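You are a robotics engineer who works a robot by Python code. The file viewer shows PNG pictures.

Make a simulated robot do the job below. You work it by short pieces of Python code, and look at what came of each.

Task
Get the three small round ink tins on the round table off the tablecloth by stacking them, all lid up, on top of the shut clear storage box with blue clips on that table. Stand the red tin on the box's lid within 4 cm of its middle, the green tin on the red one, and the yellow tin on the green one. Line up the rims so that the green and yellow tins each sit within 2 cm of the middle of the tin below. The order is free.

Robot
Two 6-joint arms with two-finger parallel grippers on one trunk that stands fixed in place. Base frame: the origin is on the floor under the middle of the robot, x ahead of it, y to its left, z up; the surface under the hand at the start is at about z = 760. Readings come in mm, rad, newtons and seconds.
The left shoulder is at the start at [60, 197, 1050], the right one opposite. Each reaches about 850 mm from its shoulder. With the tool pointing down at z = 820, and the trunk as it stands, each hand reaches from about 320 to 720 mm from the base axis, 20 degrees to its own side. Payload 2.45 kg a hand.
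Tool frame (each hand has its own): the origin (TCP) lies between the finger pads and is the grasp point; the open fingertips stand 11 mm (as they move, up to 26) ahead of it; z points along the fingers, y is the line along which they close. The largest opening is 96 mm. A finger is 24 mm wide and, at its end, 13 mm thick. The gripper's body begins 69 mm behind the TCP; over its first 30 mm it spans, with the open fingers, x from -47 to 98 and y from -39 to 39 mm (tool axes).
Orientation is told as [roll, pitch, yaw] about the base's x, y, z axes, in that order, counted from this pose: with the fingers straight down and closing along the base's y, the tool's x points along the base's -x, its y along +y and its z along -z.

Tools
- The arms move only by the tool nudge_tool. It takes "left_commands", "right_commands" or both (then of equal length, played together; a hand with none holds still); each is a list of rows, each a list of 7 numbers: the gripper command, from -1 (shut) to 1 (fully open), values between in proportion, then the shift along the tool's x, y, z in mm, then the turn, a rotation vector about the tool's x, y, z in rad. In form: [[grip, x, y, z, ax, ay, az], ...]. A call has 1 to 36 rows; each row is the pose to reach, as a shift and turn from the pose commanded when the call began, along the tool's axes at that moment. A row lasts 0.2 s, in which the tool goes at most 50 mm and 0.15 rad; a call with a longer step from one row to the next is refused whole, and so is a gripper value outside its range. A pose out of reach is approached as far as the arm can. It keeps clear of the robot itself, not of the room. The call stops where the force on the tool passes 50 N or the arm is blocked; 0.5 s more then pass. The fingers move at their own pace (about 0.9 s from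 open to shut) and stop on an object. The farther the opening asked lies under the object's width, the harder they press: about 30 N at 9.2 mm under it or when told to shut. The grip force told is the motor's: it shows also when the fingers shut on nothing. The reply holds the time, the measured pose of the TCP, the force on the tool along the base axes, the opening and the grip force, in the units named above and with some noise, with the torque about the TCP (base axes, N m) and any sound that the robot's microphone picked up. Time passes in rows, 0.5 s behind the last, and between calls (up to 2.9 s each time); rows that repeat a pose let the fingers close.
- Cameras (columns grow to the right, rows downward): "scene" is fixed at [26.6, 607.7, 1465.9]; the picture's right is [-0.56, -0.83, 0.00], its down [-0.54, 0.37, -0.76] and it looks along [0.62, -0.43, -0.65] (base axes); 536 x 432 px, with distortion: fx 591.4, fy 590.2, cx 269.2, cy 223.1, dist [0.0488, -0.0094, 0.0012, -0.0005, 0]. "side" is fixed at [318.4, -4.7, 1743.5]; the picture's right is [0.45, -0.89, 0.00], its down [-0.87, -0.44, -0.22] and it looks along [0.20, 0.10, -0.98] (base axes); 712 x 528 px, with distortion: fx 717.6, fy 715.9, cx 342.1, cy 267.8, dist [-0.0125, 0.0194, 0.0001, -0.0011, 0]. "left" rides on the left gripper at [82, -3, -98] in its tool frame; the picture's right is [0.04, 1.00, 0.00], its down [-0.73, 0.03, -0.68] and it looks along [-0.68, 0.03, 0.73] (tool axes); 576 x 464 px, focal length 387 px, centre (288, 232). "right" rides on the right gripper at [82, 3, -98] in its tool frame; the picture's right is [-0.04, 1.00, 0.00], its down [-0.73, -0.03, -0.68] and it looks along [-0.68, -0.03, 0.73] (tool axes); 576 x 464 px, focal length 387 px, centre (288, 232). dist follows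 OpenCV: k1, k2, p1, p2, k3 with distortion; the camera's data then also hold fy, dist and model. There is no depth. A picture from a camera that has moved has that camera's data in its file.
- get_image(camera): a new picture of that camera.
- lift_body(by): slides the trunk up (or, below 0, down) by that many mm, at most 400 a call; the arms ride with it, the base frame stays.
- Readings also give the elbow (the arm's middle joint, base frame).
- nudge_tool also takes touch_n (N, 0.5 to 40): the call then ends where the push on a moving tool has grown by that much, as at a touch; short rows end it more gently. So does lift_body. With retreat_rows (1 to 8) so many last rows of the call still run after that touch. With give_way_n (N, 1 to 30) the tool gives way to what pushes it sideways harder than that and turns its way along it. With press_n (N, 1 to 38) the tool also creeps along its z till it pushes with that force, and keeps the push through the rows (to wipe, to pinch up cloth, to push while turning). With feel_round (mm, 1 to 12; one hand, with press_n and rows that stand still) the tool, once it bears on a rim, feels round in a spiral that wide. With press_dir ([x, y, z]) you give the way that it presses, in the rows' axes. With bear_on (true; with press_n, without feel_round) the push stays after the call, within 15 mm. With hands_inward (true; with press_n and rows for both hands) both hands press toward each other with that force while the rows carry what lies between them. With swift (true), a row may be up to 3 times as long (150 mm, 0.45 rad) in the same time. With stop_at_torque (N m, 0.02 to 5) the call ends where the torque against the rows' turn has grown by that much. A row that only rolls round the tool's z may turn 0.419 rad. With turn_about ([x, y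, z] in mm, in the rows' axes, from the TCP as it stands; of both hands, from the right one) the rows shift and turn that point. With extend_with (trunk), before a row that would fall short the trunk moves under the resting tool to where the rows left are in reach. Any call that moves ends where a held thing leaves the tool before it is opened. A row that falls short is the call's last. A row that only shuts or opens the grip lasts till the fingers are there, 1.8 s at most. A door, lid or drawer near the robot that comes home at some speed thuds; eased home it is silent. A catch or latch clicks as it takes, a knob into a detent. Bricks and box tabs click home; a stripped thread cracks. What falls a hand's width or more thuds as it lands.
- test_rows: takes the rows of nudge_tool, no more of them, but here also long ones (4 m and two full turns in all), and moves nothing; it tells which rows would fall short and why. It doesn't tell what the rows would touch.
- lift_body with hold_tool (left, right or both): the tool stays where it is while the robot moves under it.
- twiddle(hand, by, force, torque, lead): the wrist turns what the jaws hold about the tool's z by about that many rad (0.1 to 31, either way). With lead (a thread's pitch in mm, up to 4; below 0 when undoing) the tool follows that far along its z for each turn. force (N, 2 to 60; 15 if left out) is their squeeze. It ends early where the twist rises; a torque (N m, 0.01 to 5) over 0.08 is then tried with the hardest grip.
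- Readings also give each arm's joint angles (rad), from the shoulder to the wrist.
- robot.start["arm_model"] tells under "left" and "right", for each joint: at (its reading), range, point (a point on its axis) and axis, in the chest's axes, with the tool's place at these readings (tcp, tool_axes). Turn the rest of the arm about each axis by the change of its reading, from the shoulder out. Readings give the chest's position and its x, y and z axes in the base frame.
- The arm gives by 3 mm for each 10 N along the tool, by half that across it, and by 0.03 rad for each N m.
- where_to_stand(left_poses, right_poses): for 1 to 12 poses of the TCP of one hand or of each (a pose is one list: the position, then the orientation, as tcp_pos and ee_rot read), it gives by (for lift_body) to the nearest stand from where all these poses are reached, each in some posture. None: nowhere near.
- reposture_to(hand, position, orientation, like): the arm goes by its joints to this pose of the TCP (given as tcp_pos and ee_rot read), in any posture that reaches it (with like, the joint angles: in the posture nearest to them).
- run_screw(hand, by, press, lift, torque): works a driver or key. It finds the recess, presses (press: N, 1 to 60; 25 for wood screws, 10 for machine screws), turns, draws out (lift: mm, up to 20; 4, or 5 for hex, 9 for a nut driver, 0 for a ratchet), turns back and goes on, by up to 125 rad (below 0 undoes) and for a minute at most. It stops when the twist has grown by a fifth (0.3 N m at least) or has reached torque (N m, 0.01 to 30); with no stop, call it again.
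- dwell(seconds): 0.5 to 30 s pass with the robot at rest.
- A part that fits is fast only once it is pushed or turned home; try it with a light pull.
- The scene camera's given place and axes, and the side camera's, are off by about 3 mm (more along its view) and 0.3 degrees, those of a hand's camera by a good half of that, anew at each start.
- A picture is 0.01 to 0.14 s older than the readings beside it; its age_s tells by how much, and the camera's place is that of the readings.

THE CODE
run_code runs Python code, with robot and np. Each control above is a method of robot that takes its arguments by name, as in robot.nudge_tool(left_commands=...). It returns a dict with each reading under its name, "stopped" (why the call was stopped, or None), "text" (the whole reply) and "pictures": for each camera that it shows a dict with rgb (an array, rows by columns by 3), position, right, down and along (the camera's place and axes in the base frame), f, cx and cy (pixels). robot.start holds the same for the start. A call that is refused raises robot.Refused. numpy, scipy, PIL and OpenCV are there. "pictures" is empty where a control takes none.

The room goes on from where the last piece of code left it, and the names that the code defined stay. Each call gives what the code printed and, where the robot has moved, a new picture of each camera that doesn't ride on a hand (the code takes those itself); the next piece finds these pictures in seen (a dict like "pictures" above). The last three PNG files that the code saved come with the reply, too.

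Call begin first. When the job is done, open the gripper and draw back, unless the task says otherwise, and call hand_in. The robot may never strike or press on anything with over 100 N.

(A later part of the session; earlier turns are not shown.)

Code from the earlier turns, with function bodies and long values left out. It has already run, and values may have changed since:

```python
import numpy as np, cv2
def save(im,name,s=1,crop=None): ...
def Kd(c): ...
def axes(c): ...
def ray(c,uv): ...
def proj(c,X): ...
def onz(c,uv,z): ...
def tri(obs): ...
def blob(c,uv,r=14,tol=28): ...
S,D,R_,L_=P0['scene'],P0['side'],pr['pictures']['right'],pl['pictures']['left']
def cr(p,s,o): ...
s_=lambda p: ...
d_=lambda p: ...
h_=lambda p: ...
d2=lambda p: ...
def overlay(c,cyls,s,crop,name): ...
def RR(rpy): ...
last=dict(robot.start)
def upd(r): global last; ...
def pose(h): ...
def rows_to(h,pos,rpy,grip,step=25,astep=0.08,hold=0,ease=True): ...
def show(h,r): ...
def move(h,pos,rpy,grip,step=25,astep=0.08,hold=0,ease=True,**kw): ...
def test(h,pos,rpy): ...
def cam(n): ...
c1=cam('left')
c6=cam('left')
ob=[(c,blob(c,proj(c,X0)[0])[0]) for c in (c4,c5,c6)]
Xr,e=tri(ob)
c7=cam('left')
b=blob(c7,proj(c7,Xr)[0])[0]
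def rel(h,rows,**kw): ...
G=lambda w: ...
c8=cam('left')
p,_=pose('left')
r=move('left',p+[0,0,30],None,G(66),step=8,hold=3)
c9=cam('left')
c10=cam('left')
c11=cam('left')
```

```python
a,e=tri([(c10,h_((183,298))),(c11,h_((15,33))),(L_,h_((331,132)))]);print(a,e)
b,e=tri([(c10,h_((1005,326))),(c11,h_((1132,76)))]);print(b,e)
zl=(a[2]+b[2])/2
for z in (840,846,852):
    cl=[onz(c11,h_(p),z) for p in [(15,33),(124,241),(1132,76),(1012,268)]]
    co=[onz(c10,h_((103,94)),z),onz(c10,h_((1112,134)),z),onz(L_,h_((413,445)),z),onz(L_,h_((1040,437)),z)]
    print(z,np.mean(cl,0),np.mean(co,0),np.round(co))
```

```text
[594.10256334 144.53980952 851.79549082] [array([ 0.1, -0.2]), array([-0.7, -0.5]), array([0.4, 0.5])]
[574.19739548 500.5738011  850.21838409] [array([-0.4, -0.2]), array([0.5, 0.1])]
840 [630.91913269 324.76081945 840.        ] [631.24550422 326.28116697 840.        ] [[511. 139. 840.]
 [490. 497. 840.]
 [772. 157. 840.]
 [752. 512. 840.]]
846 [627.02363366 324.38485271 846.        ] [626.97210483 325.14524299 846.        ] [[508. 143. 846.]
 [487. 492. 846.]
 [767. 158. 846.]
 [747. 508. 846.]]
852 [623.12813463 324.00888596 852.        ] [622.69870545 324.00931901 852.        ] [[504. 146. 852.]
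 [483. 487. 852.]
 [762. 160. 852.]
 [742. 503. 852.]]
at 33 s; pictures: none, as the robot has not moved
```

```python
BP=(0,-0.203,0.06)
move('left',(624,325,910),BP,G(66),step=20,hold=2)
r=move('left',(624,325,868),None,G(66),step=1.5,ease=False,touch_n=3)
r=upd(robot.dwell(seconds=0.6)); show('left',r); print(r.get('left_mean force'))
c12=cam('left'); save(c12,'l1.png',2)
```

```text
left t 35.4 pos [623.1, 326.4, 909.9] rot [0.004, -0.208, 0.065] F [-0.9, 0.5, -1.9] T [0.0, 0.01, 0.02] w 76.7 ff 28.7 stopped None
left t 39.9 pos [624.1, 325.6, 884.1] rot [0.002, -0.206, 0.065] F [-0.5, 0.6, -1.0] T [-0.07, -0.01, -0.03] w 76.7 ff 29.0 stopped stopped in row 20 (left hand): the force on the tool changed by as much as was asked; the commanded pose now lies on the row's line, as far along as the tool got
left t 40.5 pos [624.1, 325.6, 884.1] rot [0.004, -0.206, 0.065] F [-0.1, 0.8, -1.7] T [-0.03, 0.0, 0.0] w 76.7 ff 28.8 stopped None
[0.05, 0.43, -0.91]
at 40 s; pictures: scene, side, l1.png
```

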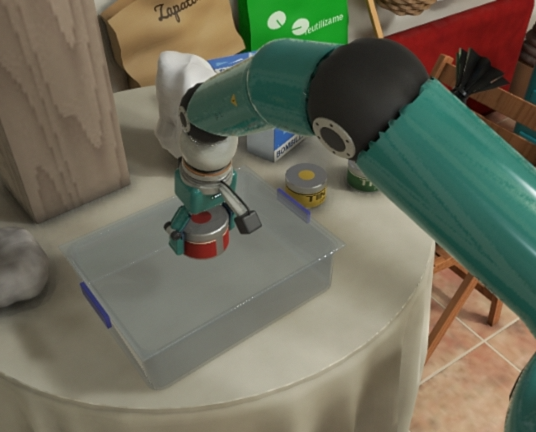

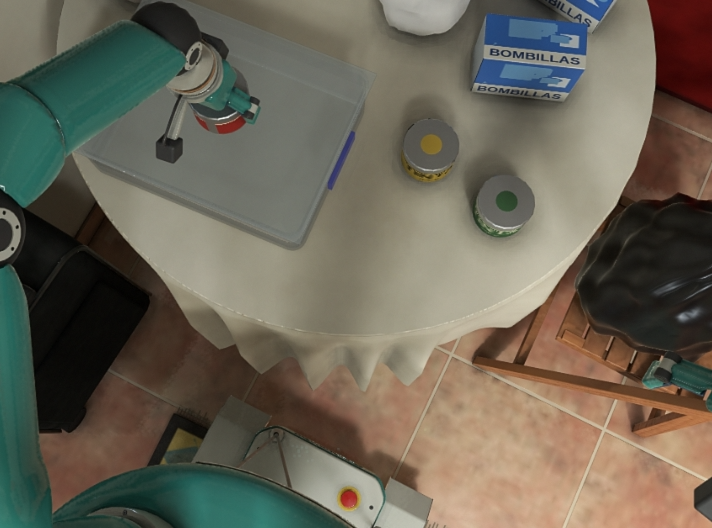

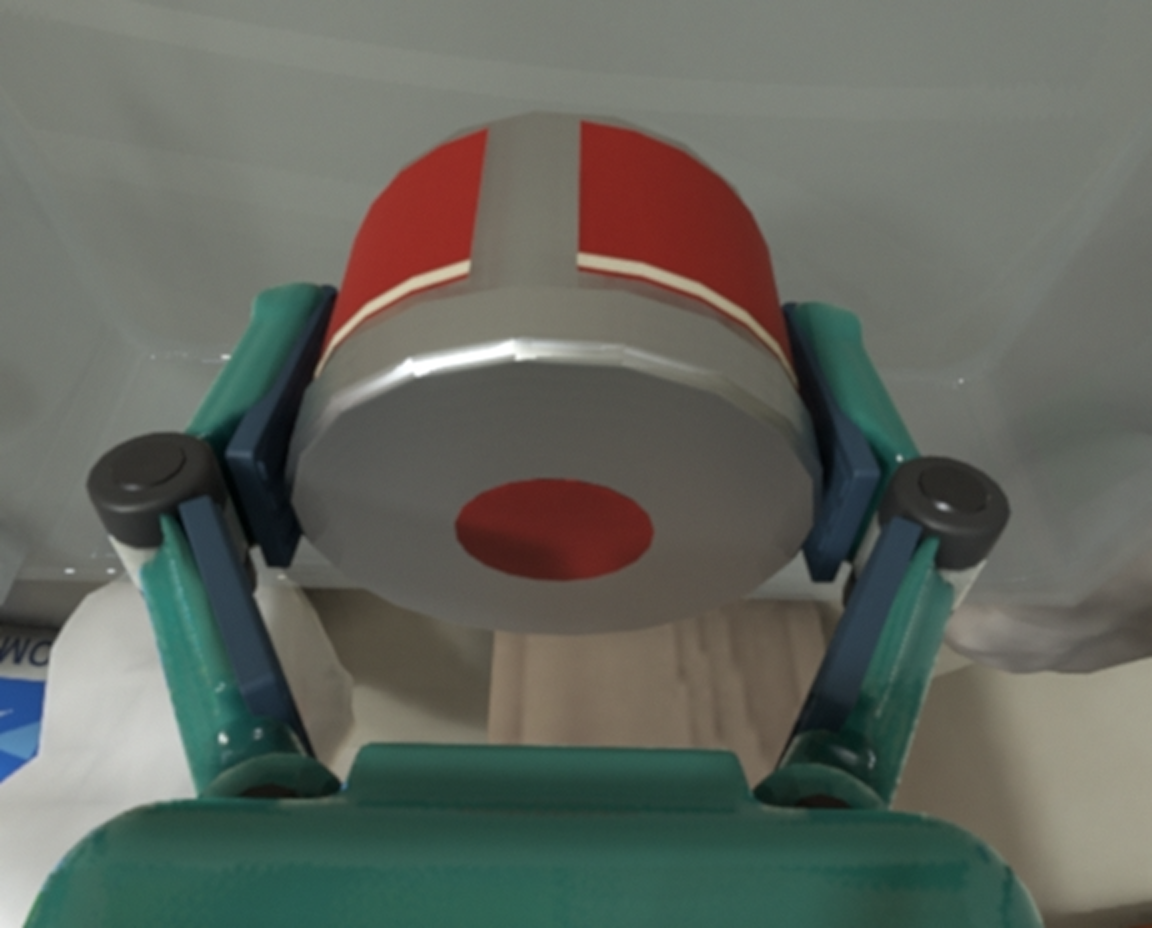

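```python
def down(h,dz,grip,hold=3):
    _,R=pose(h); d=R.T@np.array([0,0,-dz])
    return rel(h,[[grip,*d,0,0,0]]*hold)
r=down('left',0.7,G(66),4); print(r['left_mean force'])
if r['left_mean force'][2]>-0.4:
    Pred=pose('left')[0]
    rel('left',[[G(w),0,0,0,0,0,0] for w in (72,77,82,88,96,96)])
    c13=cam('left'); save(c13,'l1.png',2)
    p,_=pose('left')
    move('left',p+[0,0,70],None,1,step=12,hold=2)
    c14=cam('left'); save(c14,'l2.png',2)
```

```text
left t 41.3 pos [624.9, 325.7, 884.4] rot [-0.002, -0.201, 0.065] F [-0.1, -0.7, -0.3] T [-0.12, 0.07, 0.0] w 76.7 ff 28.5 stopped None
[-0.29, -0.26, 0.2]
left t 43.5 pos [625.7, 322.7, 883.5] rot [0.003, -0.204, 0.064] F [0.1, -0.4, 0.0] T [-0.01, 0.02, 0.03] w 95.3 ff 0.1 stopped None
left t 45.8 pos [625.5, 324.9, 953.3] rot [0.003, -0.204, 0.064] F [0.3, 1.0, -0.4] T [0.02, -0.05, 0.04] w 95.3 ff 0.1 stopped None
at 46 s; pictures: scene, side, l1.png, l2.png
```

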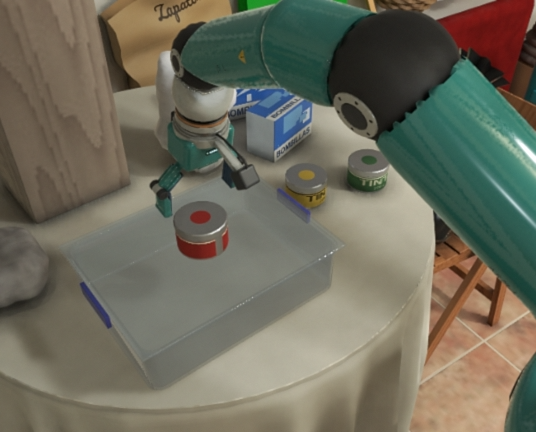

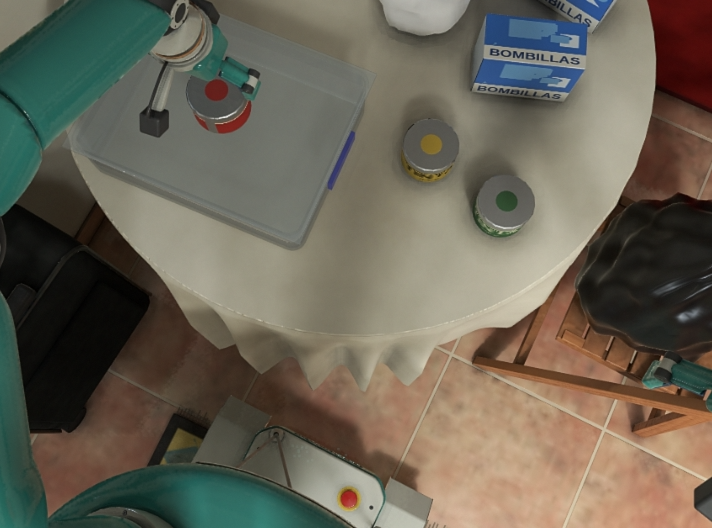

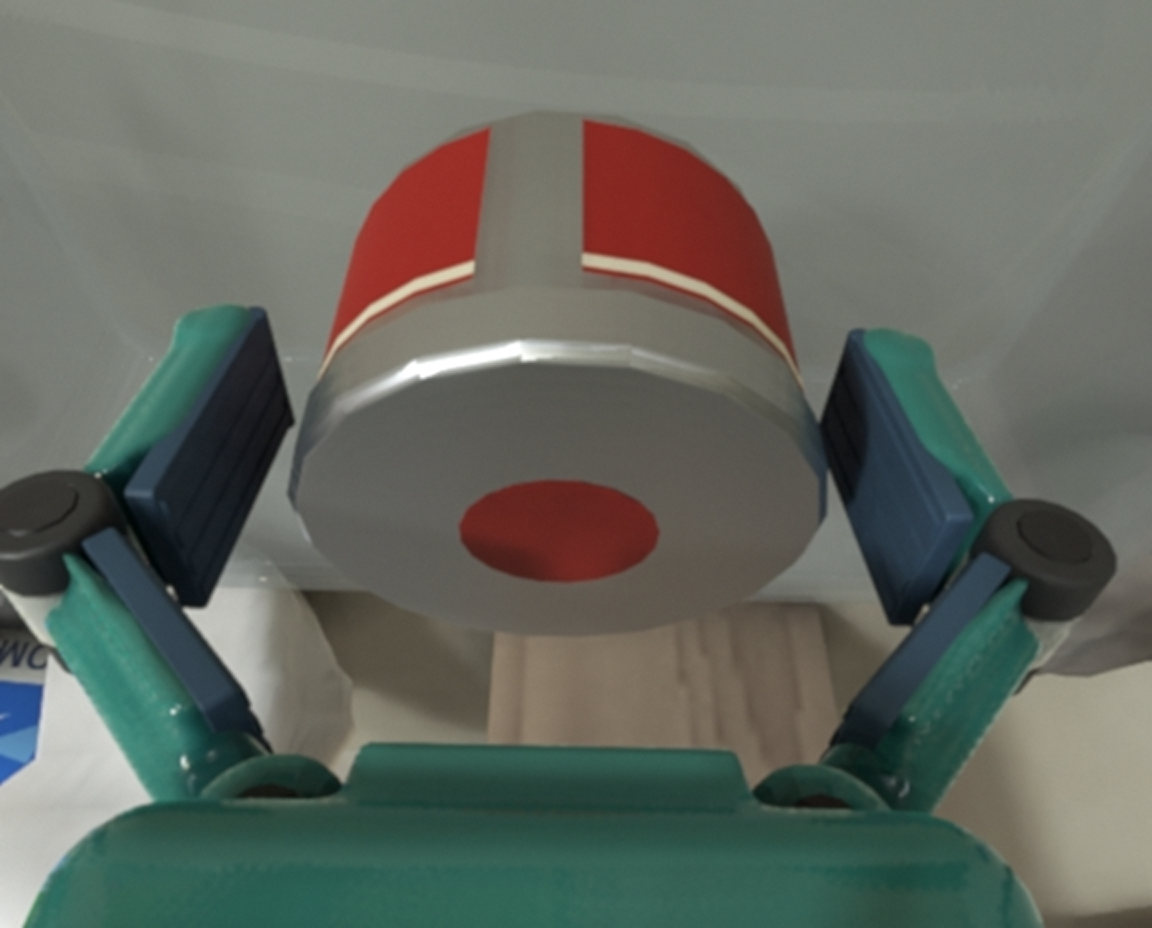

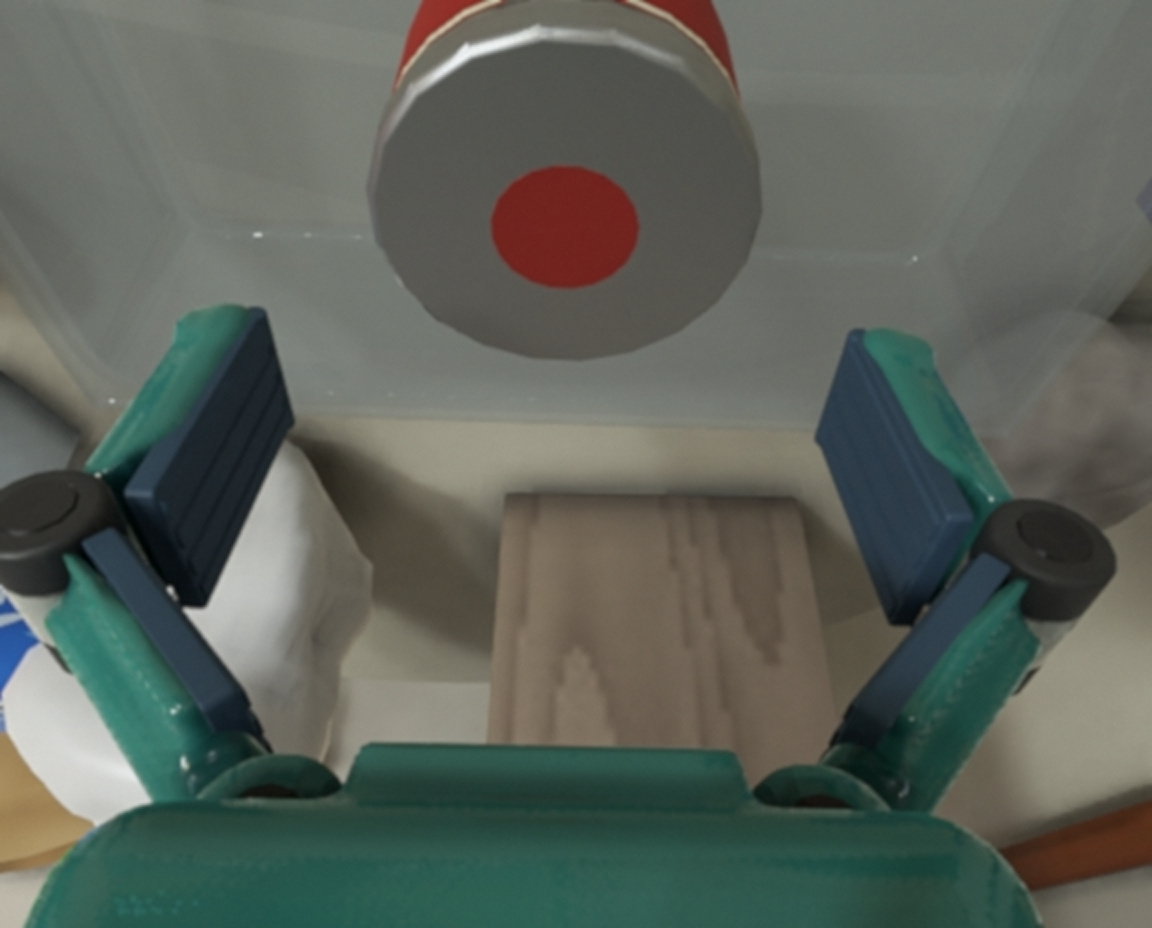

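```python
X0=np.array([625,322,904.])
Xred,e=tri([(c,blob(c,proj(c,X0)[0])[0]) for c in (c13,c14)]); print(Xred,e)
redS=blob(seen['scene'],(200,216))[0]; redD=blob(seen['side'],(216,90))[0]; print(redS,redD,tri([(seen['scene'],redS),(seen['side'],redD)]))
for pit in (-0.5,-0.55,-0.6,-0.65):
    print(pit,[test('left',p,(0,pit,-0.4))[:120] for p in [(697,-73,791),(697,-73,830),(680,-66,880)]])
move('left',(600,300,990),(0,-0.3,0.0),1,step=25)
move('left',(620,-40,930),(0,-0.6,-0.4),1,step=30,hold=2)
c15=cam('left'); save(c15,'l1.png',2)
```

```text
[627.13830997 323.0688133  901.9589212 ] [array([-0.3,  0. ]), array([0.2, 0. ])]
[199.96666667 216.83333333] [216.1202046   89.88491049] (array([619.51485595, 323.55680415, 914.33593614]), [array([0.6, 0.4]), array([-0.2, -0.8])])
-0.5 ['every row is in reach', 'every row is in reach', 'every row is in reach']
-0.55 ['every row is in reach', 'every row is in reach', 'every row is in reach']
-0.6 ['every row is in reach', 'every row is in reach', 'every row is in reach']
-0.65 ['every row is in reach', 'every row is in reach', 'every row is in reach']
left t 47.1 pos [599.2, 300.5, 990.5] rot [-0.005, -0.3, 0.0] F [0.4, 0.1, 0.7] T [0.0, 0.03, 0.0] w 95.3 ff 0.0 stopped None
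left t 51.1 pos [620.1, -40.9, 930.5] rot [0.004, -0.595, -0.396] F [-0.9, -0.5, -0.3] T [0.02, -0.02, 0.06] w 95.3 ff 0.1 stopped None
at 51 s; pictures: scene, side, l1.png
```

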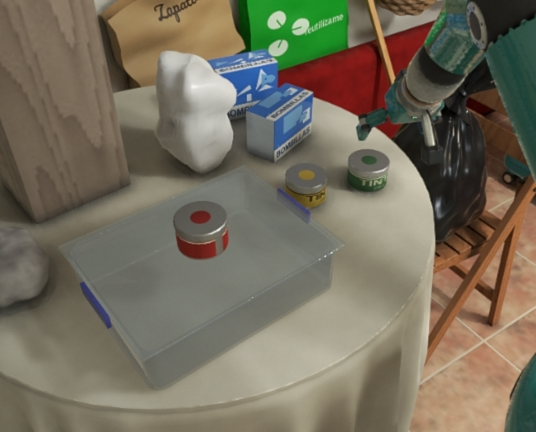

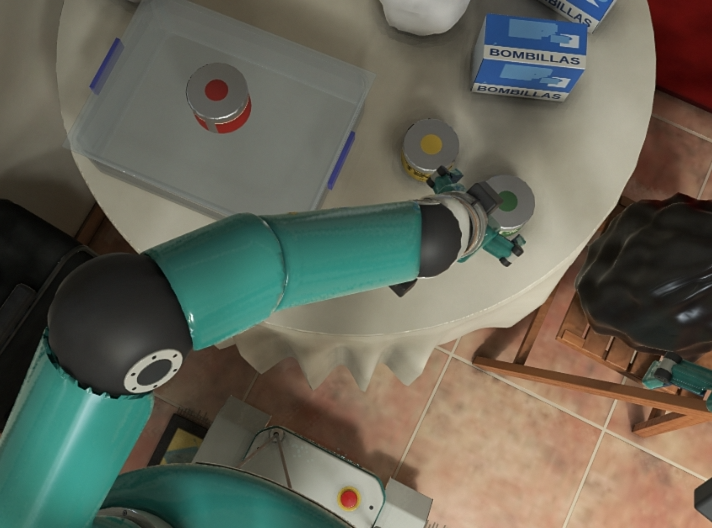

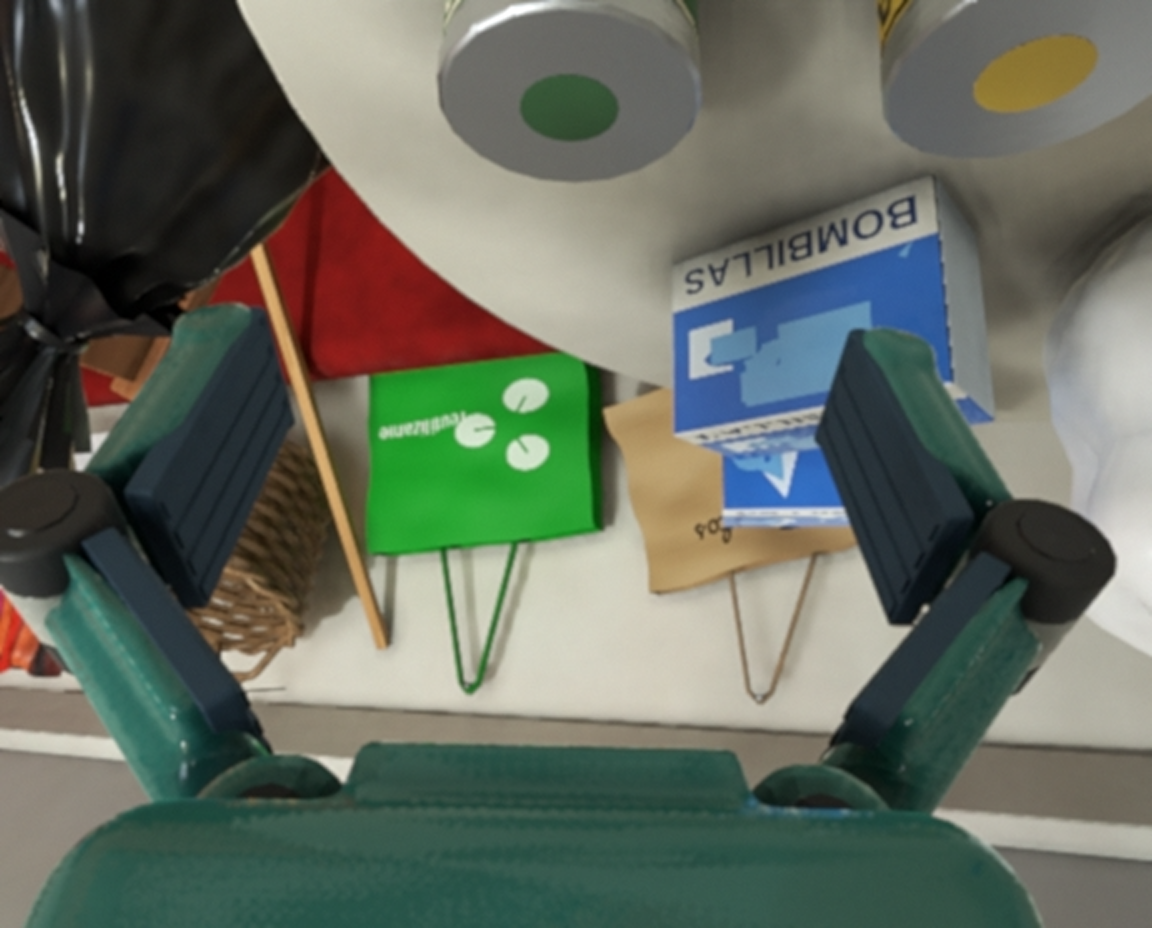

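```python
GP=(0,-0.55,-0.4)
X0=np.array([695,-75,807.])
print(onz(c15,blob(c15,proj(c15,X0)[0])[0],808))
move('left',(678,-65,850),GP,1,step=15,hold=3)
c16=cam('left'); save(c16,'l1.png',2)
ob=[(c,blob(c,proj(c,X0)[0])[0]) for c in (c1,c6,c15,c16)]
Xg,e=tri(ob); print(Xg,e,onz(c16,ob[-1][1],808))
print(last['left_joint angles'])
```

```text
[694.07427455 -74.3411649  808.        ]
left t 54.0 pos [679.6, -67.0, 849.8] rot [0.006, -0.556, -0.408] F [-0.1, -0.9, -0.6] T [0.0, 0.01, -0.01] w 95.3 ff 0.1 stopped None
[692.36404981 -73.01418672 809.30951091] [array([0.2, 0.1]), array([0.3, 0.2]), array([ 1. , -0.4]), array([-2.7,  0.3])] [694.58997125 -72.76487903 808.        ]
[-0.375, 1.182, 0.0, 1.203, -0.752, 0.405, 0.524]
at 54 s; pictures: scene, side, l1.png
```

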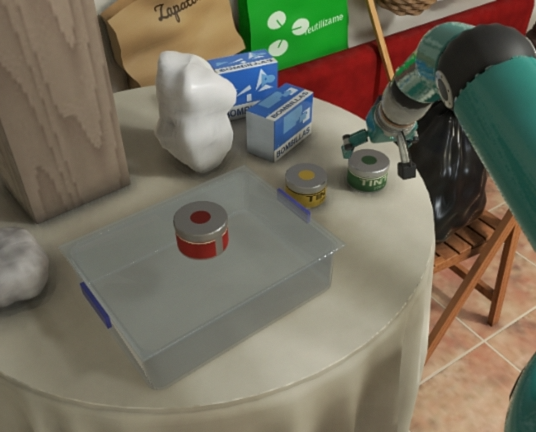

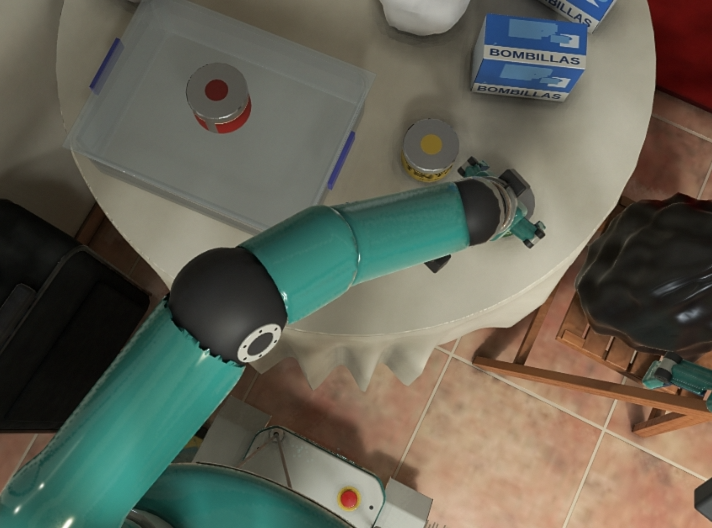

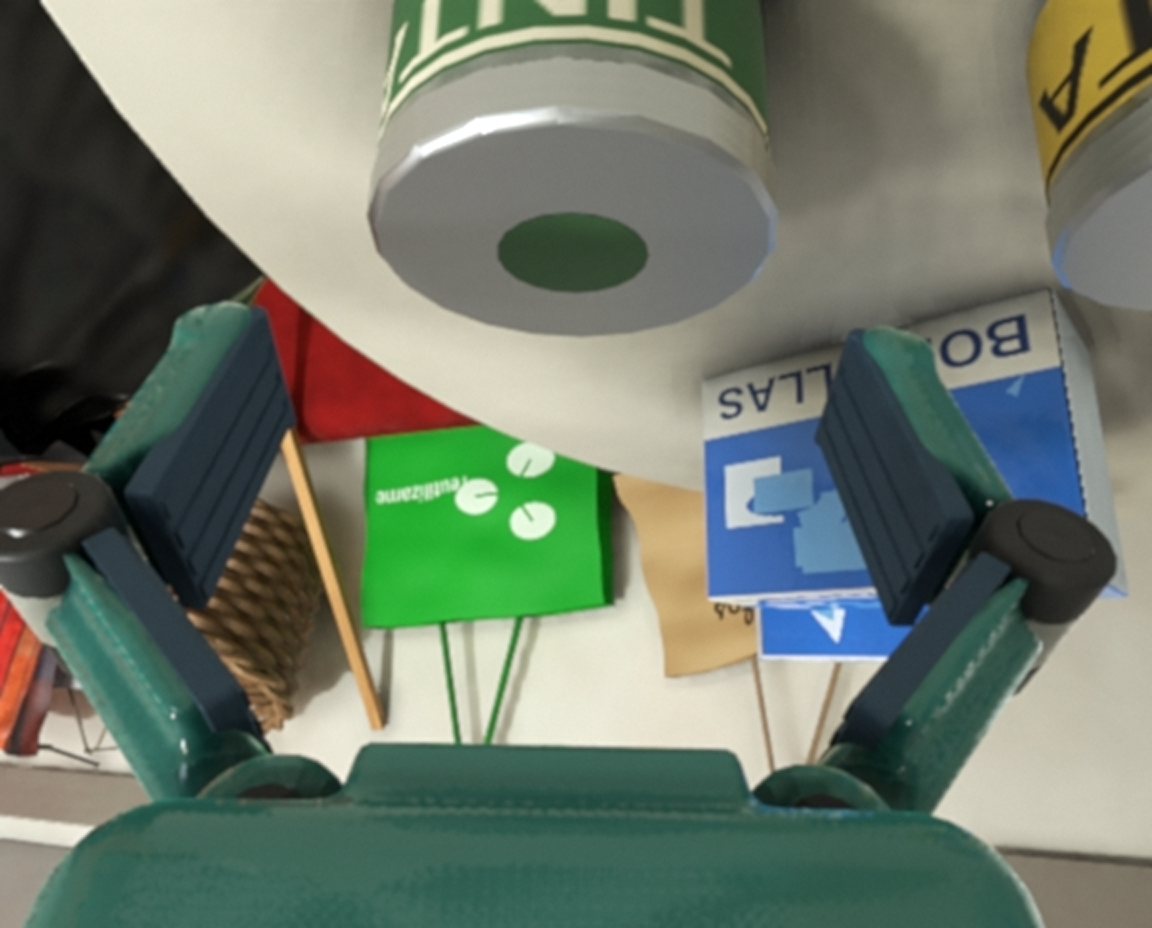

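```python
move('left',(692,-70,836),GP,1,step=8,hold=1)
move('left',(695,-71,791),None,1,step=6,ease=False,hold=2,touch_n=5)
c17=cam('left'); save(c17,'l1.png',2)
b=blob(c17,proj(c17,Xg)[0])[0]; print(b,tri([(c16,ob[-1][1]),(c17,b)]))
```

```text
left t 55.2 pos [689.9, -68.3, 835.0] rot [-0.009, -0.547, -0.396] F [-0.6, 0.3, 0.3] T [-0.02, 0.0, 0.04] w 95.3 ff 0.1 stopped None
left t 57.5 pos [695.5, -70.5, 791.2] rot [-0.008, -0.549, -0.397] F [0.3, 0.2, -0.2] T [0.01, 0.02, 0.0] w 95.3 ff 0.0 stopped None
[276.84402924 282.52030869] (array([680.87375213, -66.89032572, 816.83026274]), [array([0.8, 0. ]), array([-1. , -0.1])])
at 58 s; pictures: scene, side, l1.png
```

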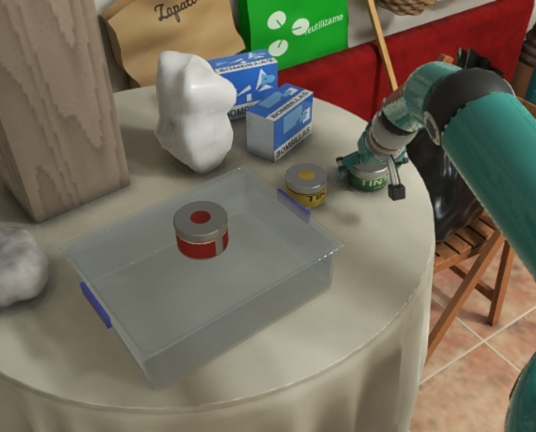

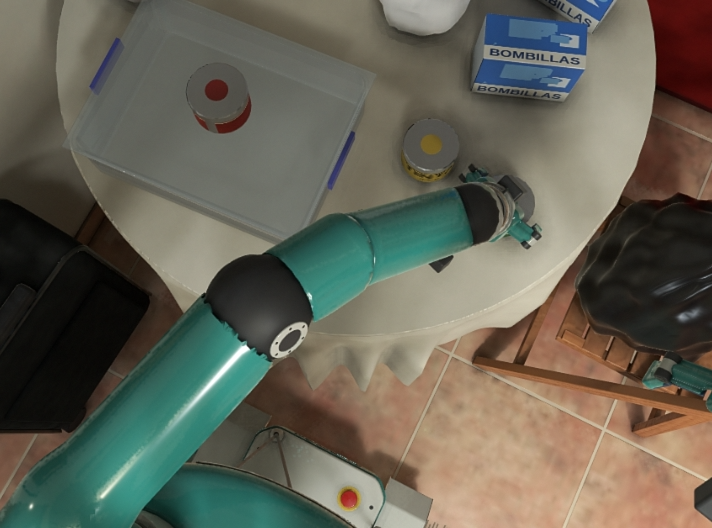

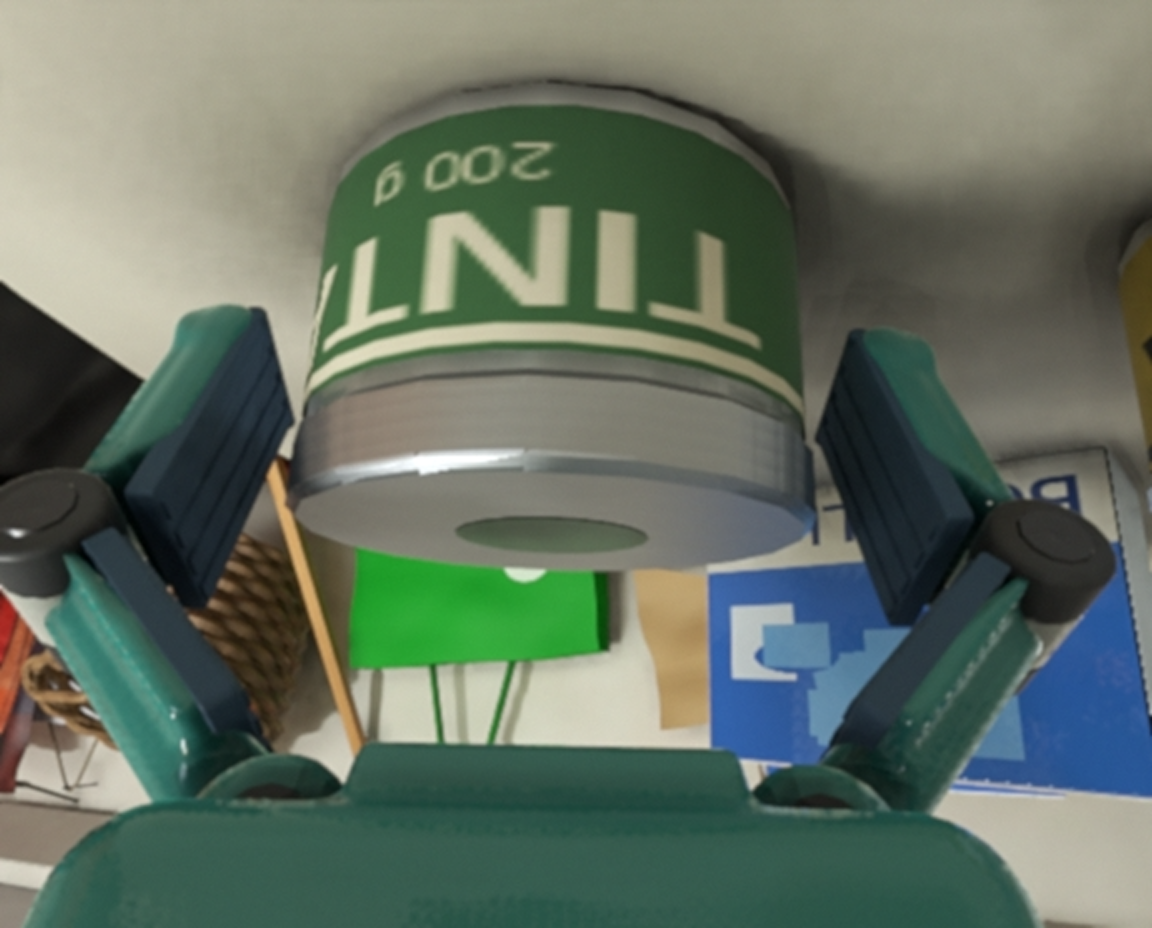

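```python
print(tri([(c16,ob[-1][1]),(c17,h_((553,534)))]))
rel('left',[[G(w),0,0,0,0,0,0] for w in (88,82,77,72,66,66,66)])
rot_g=np.array(last['left_ee_rot']); p,_=pose('left'); pg=p.copy()
c18=cam('left'); save(c18,'l1.png',2)
r=move('left',p+[-4,2,35],None,G(66),step=8,hold=3)
print(r['left_mean force'])
c19=cam('left'); save(c19,'l2.png',2)
```

```text
(array([690.70223172, -71.15406916, 810.48904919]), [array([ 0.1, -0. ]), array([-0.1,  0. ])])
left t 59.9 pos [695.9, -70.4, 791.7] rot [-0.008, -0.546, -0.398] F [1.5, -0.6, 0.9] T [-0.02, -0.06, -0.01] w 77.6 ff 29.0 stopped None
left t 62.0 pos [692.4, -68.6, 825.9] rot [-0.01, -0.542, -0.398] F [-0.1, -1.0, -2.7] T [0.01, 0.01, 0.03] w 77.6 ff 28.7 stopped None
[-0.24, 0.32, -2.73]
at 62 s; pictures: scene, side, l1.png, l2.png
```

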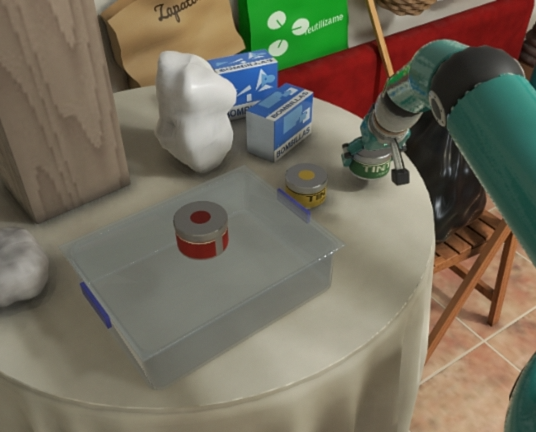

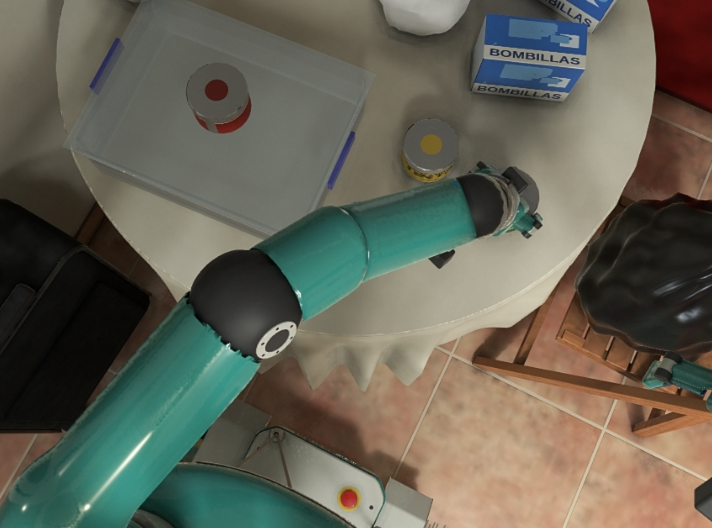

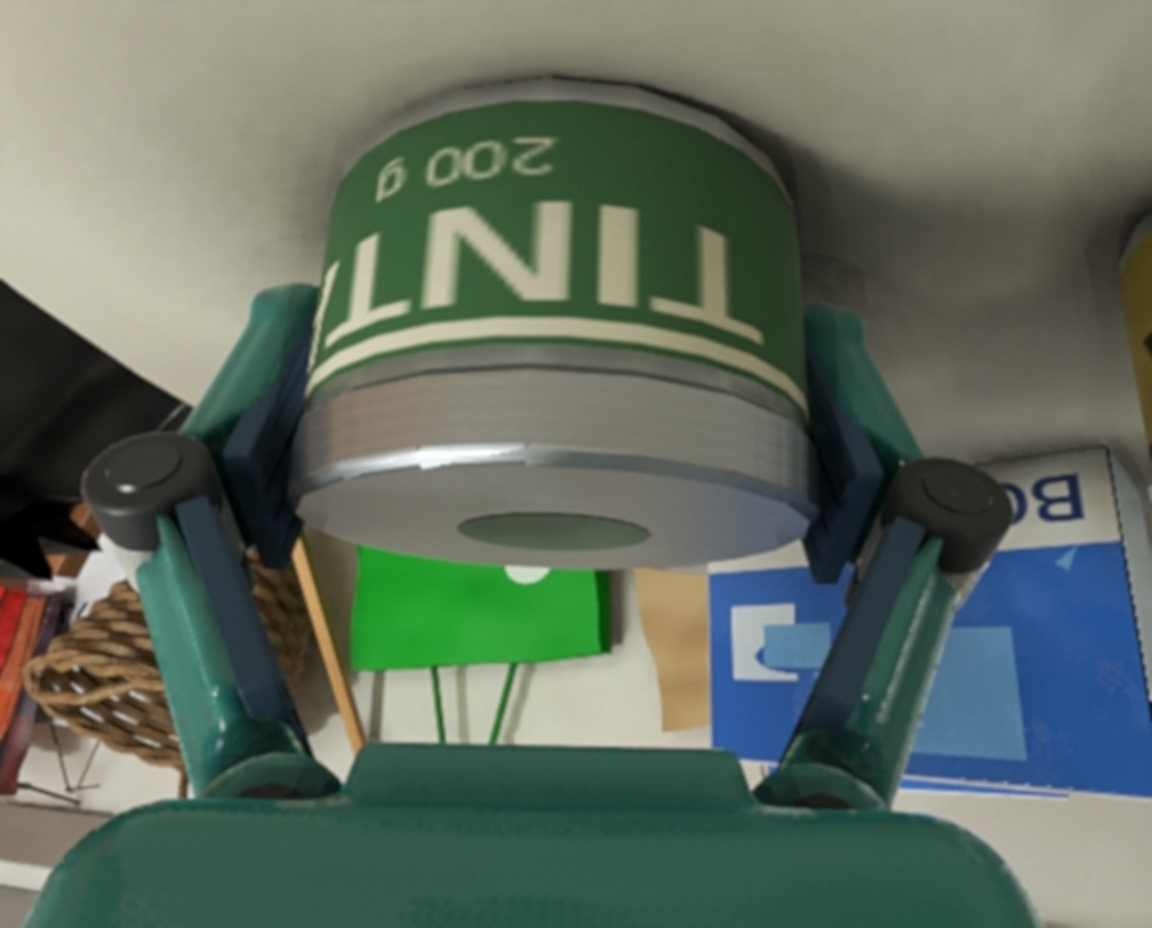

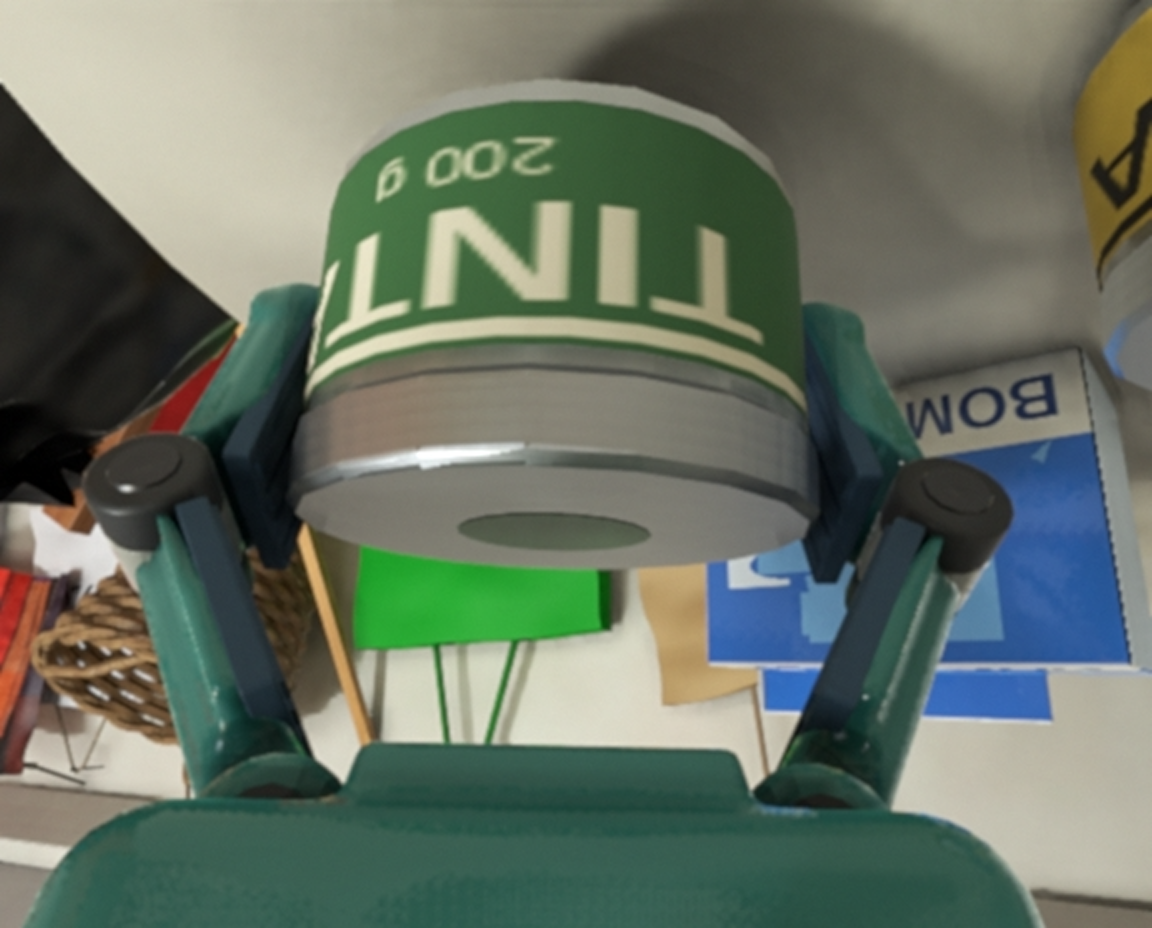

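```python
pit=-0.547; rol=-0.008
print(test('left',(630,326,965),(rol,pit,0.06)))
move('left',(650,-45,975),(rol,pit,-0.4),G(66),step=25)
move('left',(545,310,1000),(rol,pit,0.06),G(66),step=25,hold=2)
c20=cam('left'); save(c20,'l1.png',2)
S6=cam('scene'); D6=cam('side'); save(S6,'s.png',4,(100,100,340,300))
print(blob(S6,redS)[0],redS, proj(c20,Xred))
```

```text
every row is in reach
left t 64.4 pos [647.9, -46.3, 973.7] rot [-0.003, -0.556, -0.401] F [0.1, 0.0, -2.4] T [-0.03, 0.0, 0.01] w 77.6 ff 28.7 stopped None
left t 69.4 pos [544.3, 310.6, 1000.3] rot [-0.004, -0.545, 0.055] F [0.4, -0.8, -2.4] T [0.0, -0.02, 0.0] w 77.6 ff 29.0 stopped None
[197.34965035 217.73426573] [199.96666667 216.83333333] [[300.9905519  104.14385226]]
at 69 s; pictures: scene, side, l1.png, s.png
```

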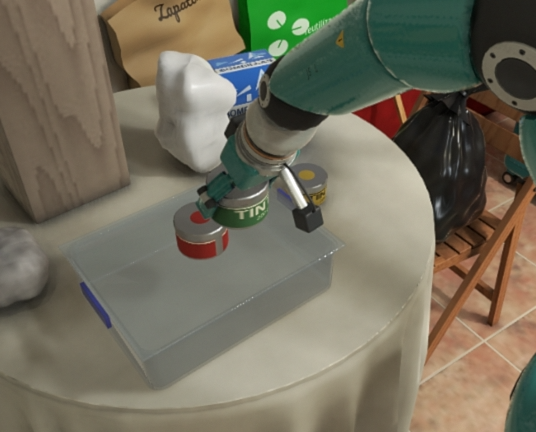

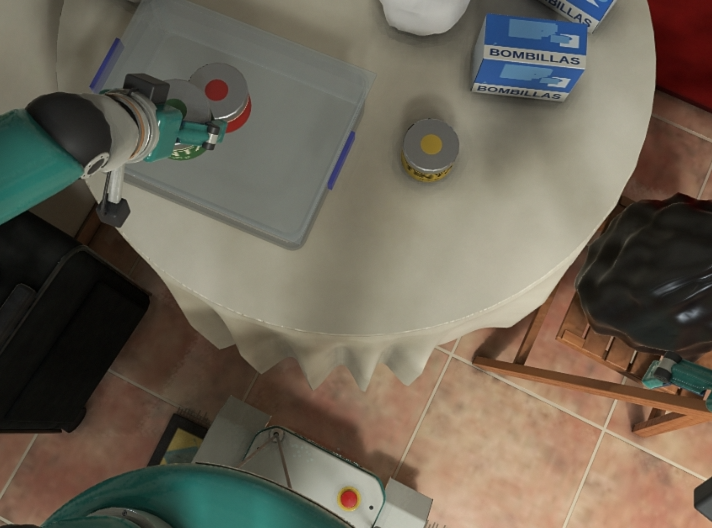

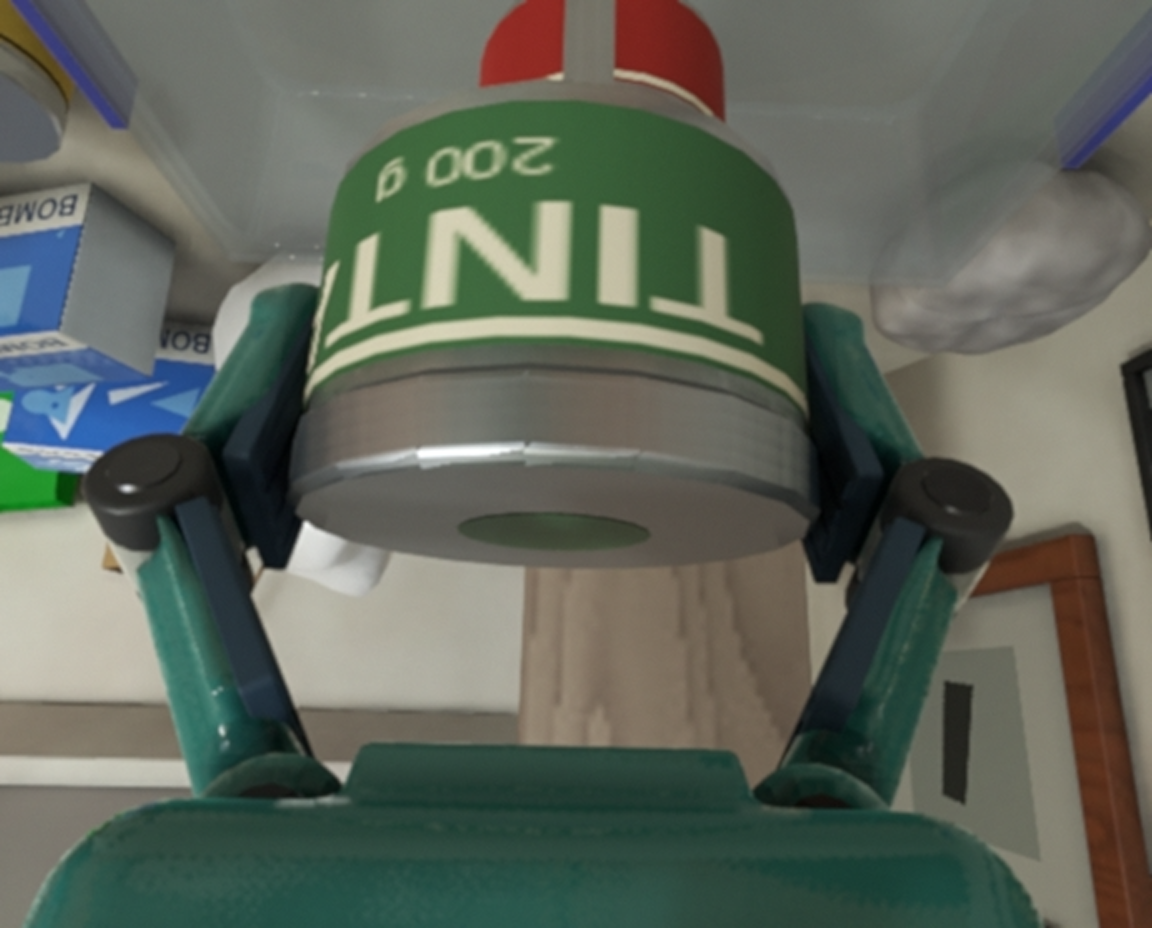

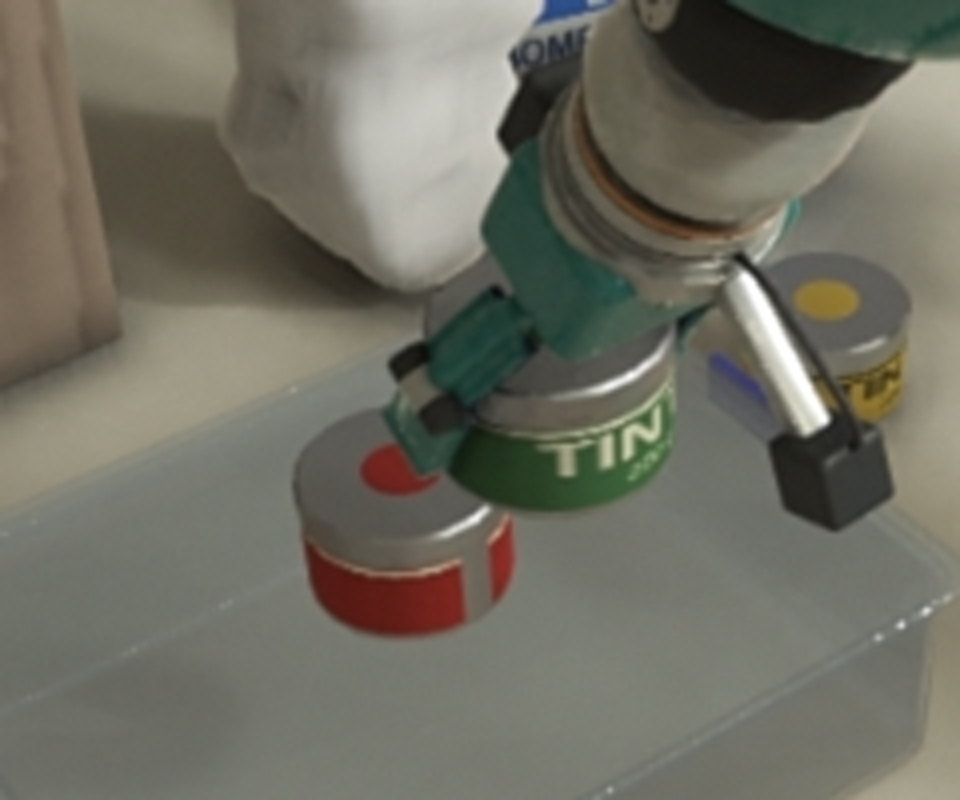

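```python
print(blob(D6,redD)[0],redD)
move('left',(628,325,975),(rol,pit,0.06),G(66),step=15,hold=1)
move('left',(629,325.5,948),(rol,pit,0.06),G(66),step=6,hold=3)
c21=cam('left'); save(c21,'l1.png',2)
S6=cam('scene'); D6=cam('side'); save(S6,'s.png',6,(140,130,290,280)); save(D6,'d.png',6,(130,20,290,160))
```

```text
[216.20565553  89.85347044] [216.1202046   89.88491049]
left t 71.8 pos [629.2, 324.4, 975.7] rot [-0.01, -0.548, 0.069] F [0.2, 0.1, -2.9] T [-0.01, -0.01, 0.0] w 77.6 ff 28.7 stopped None
left t 74.4 pos [627.6, 325.8, 948.9] rot [-0.013, -0.547, 0.061] F [0.0, 0.5, -2.6] T [0.03, 0.01, 0.0] w 77.6 ff 28.8 stopped None
at 74 s; pictures: scene, side, l1.png, s.png, d.png
```

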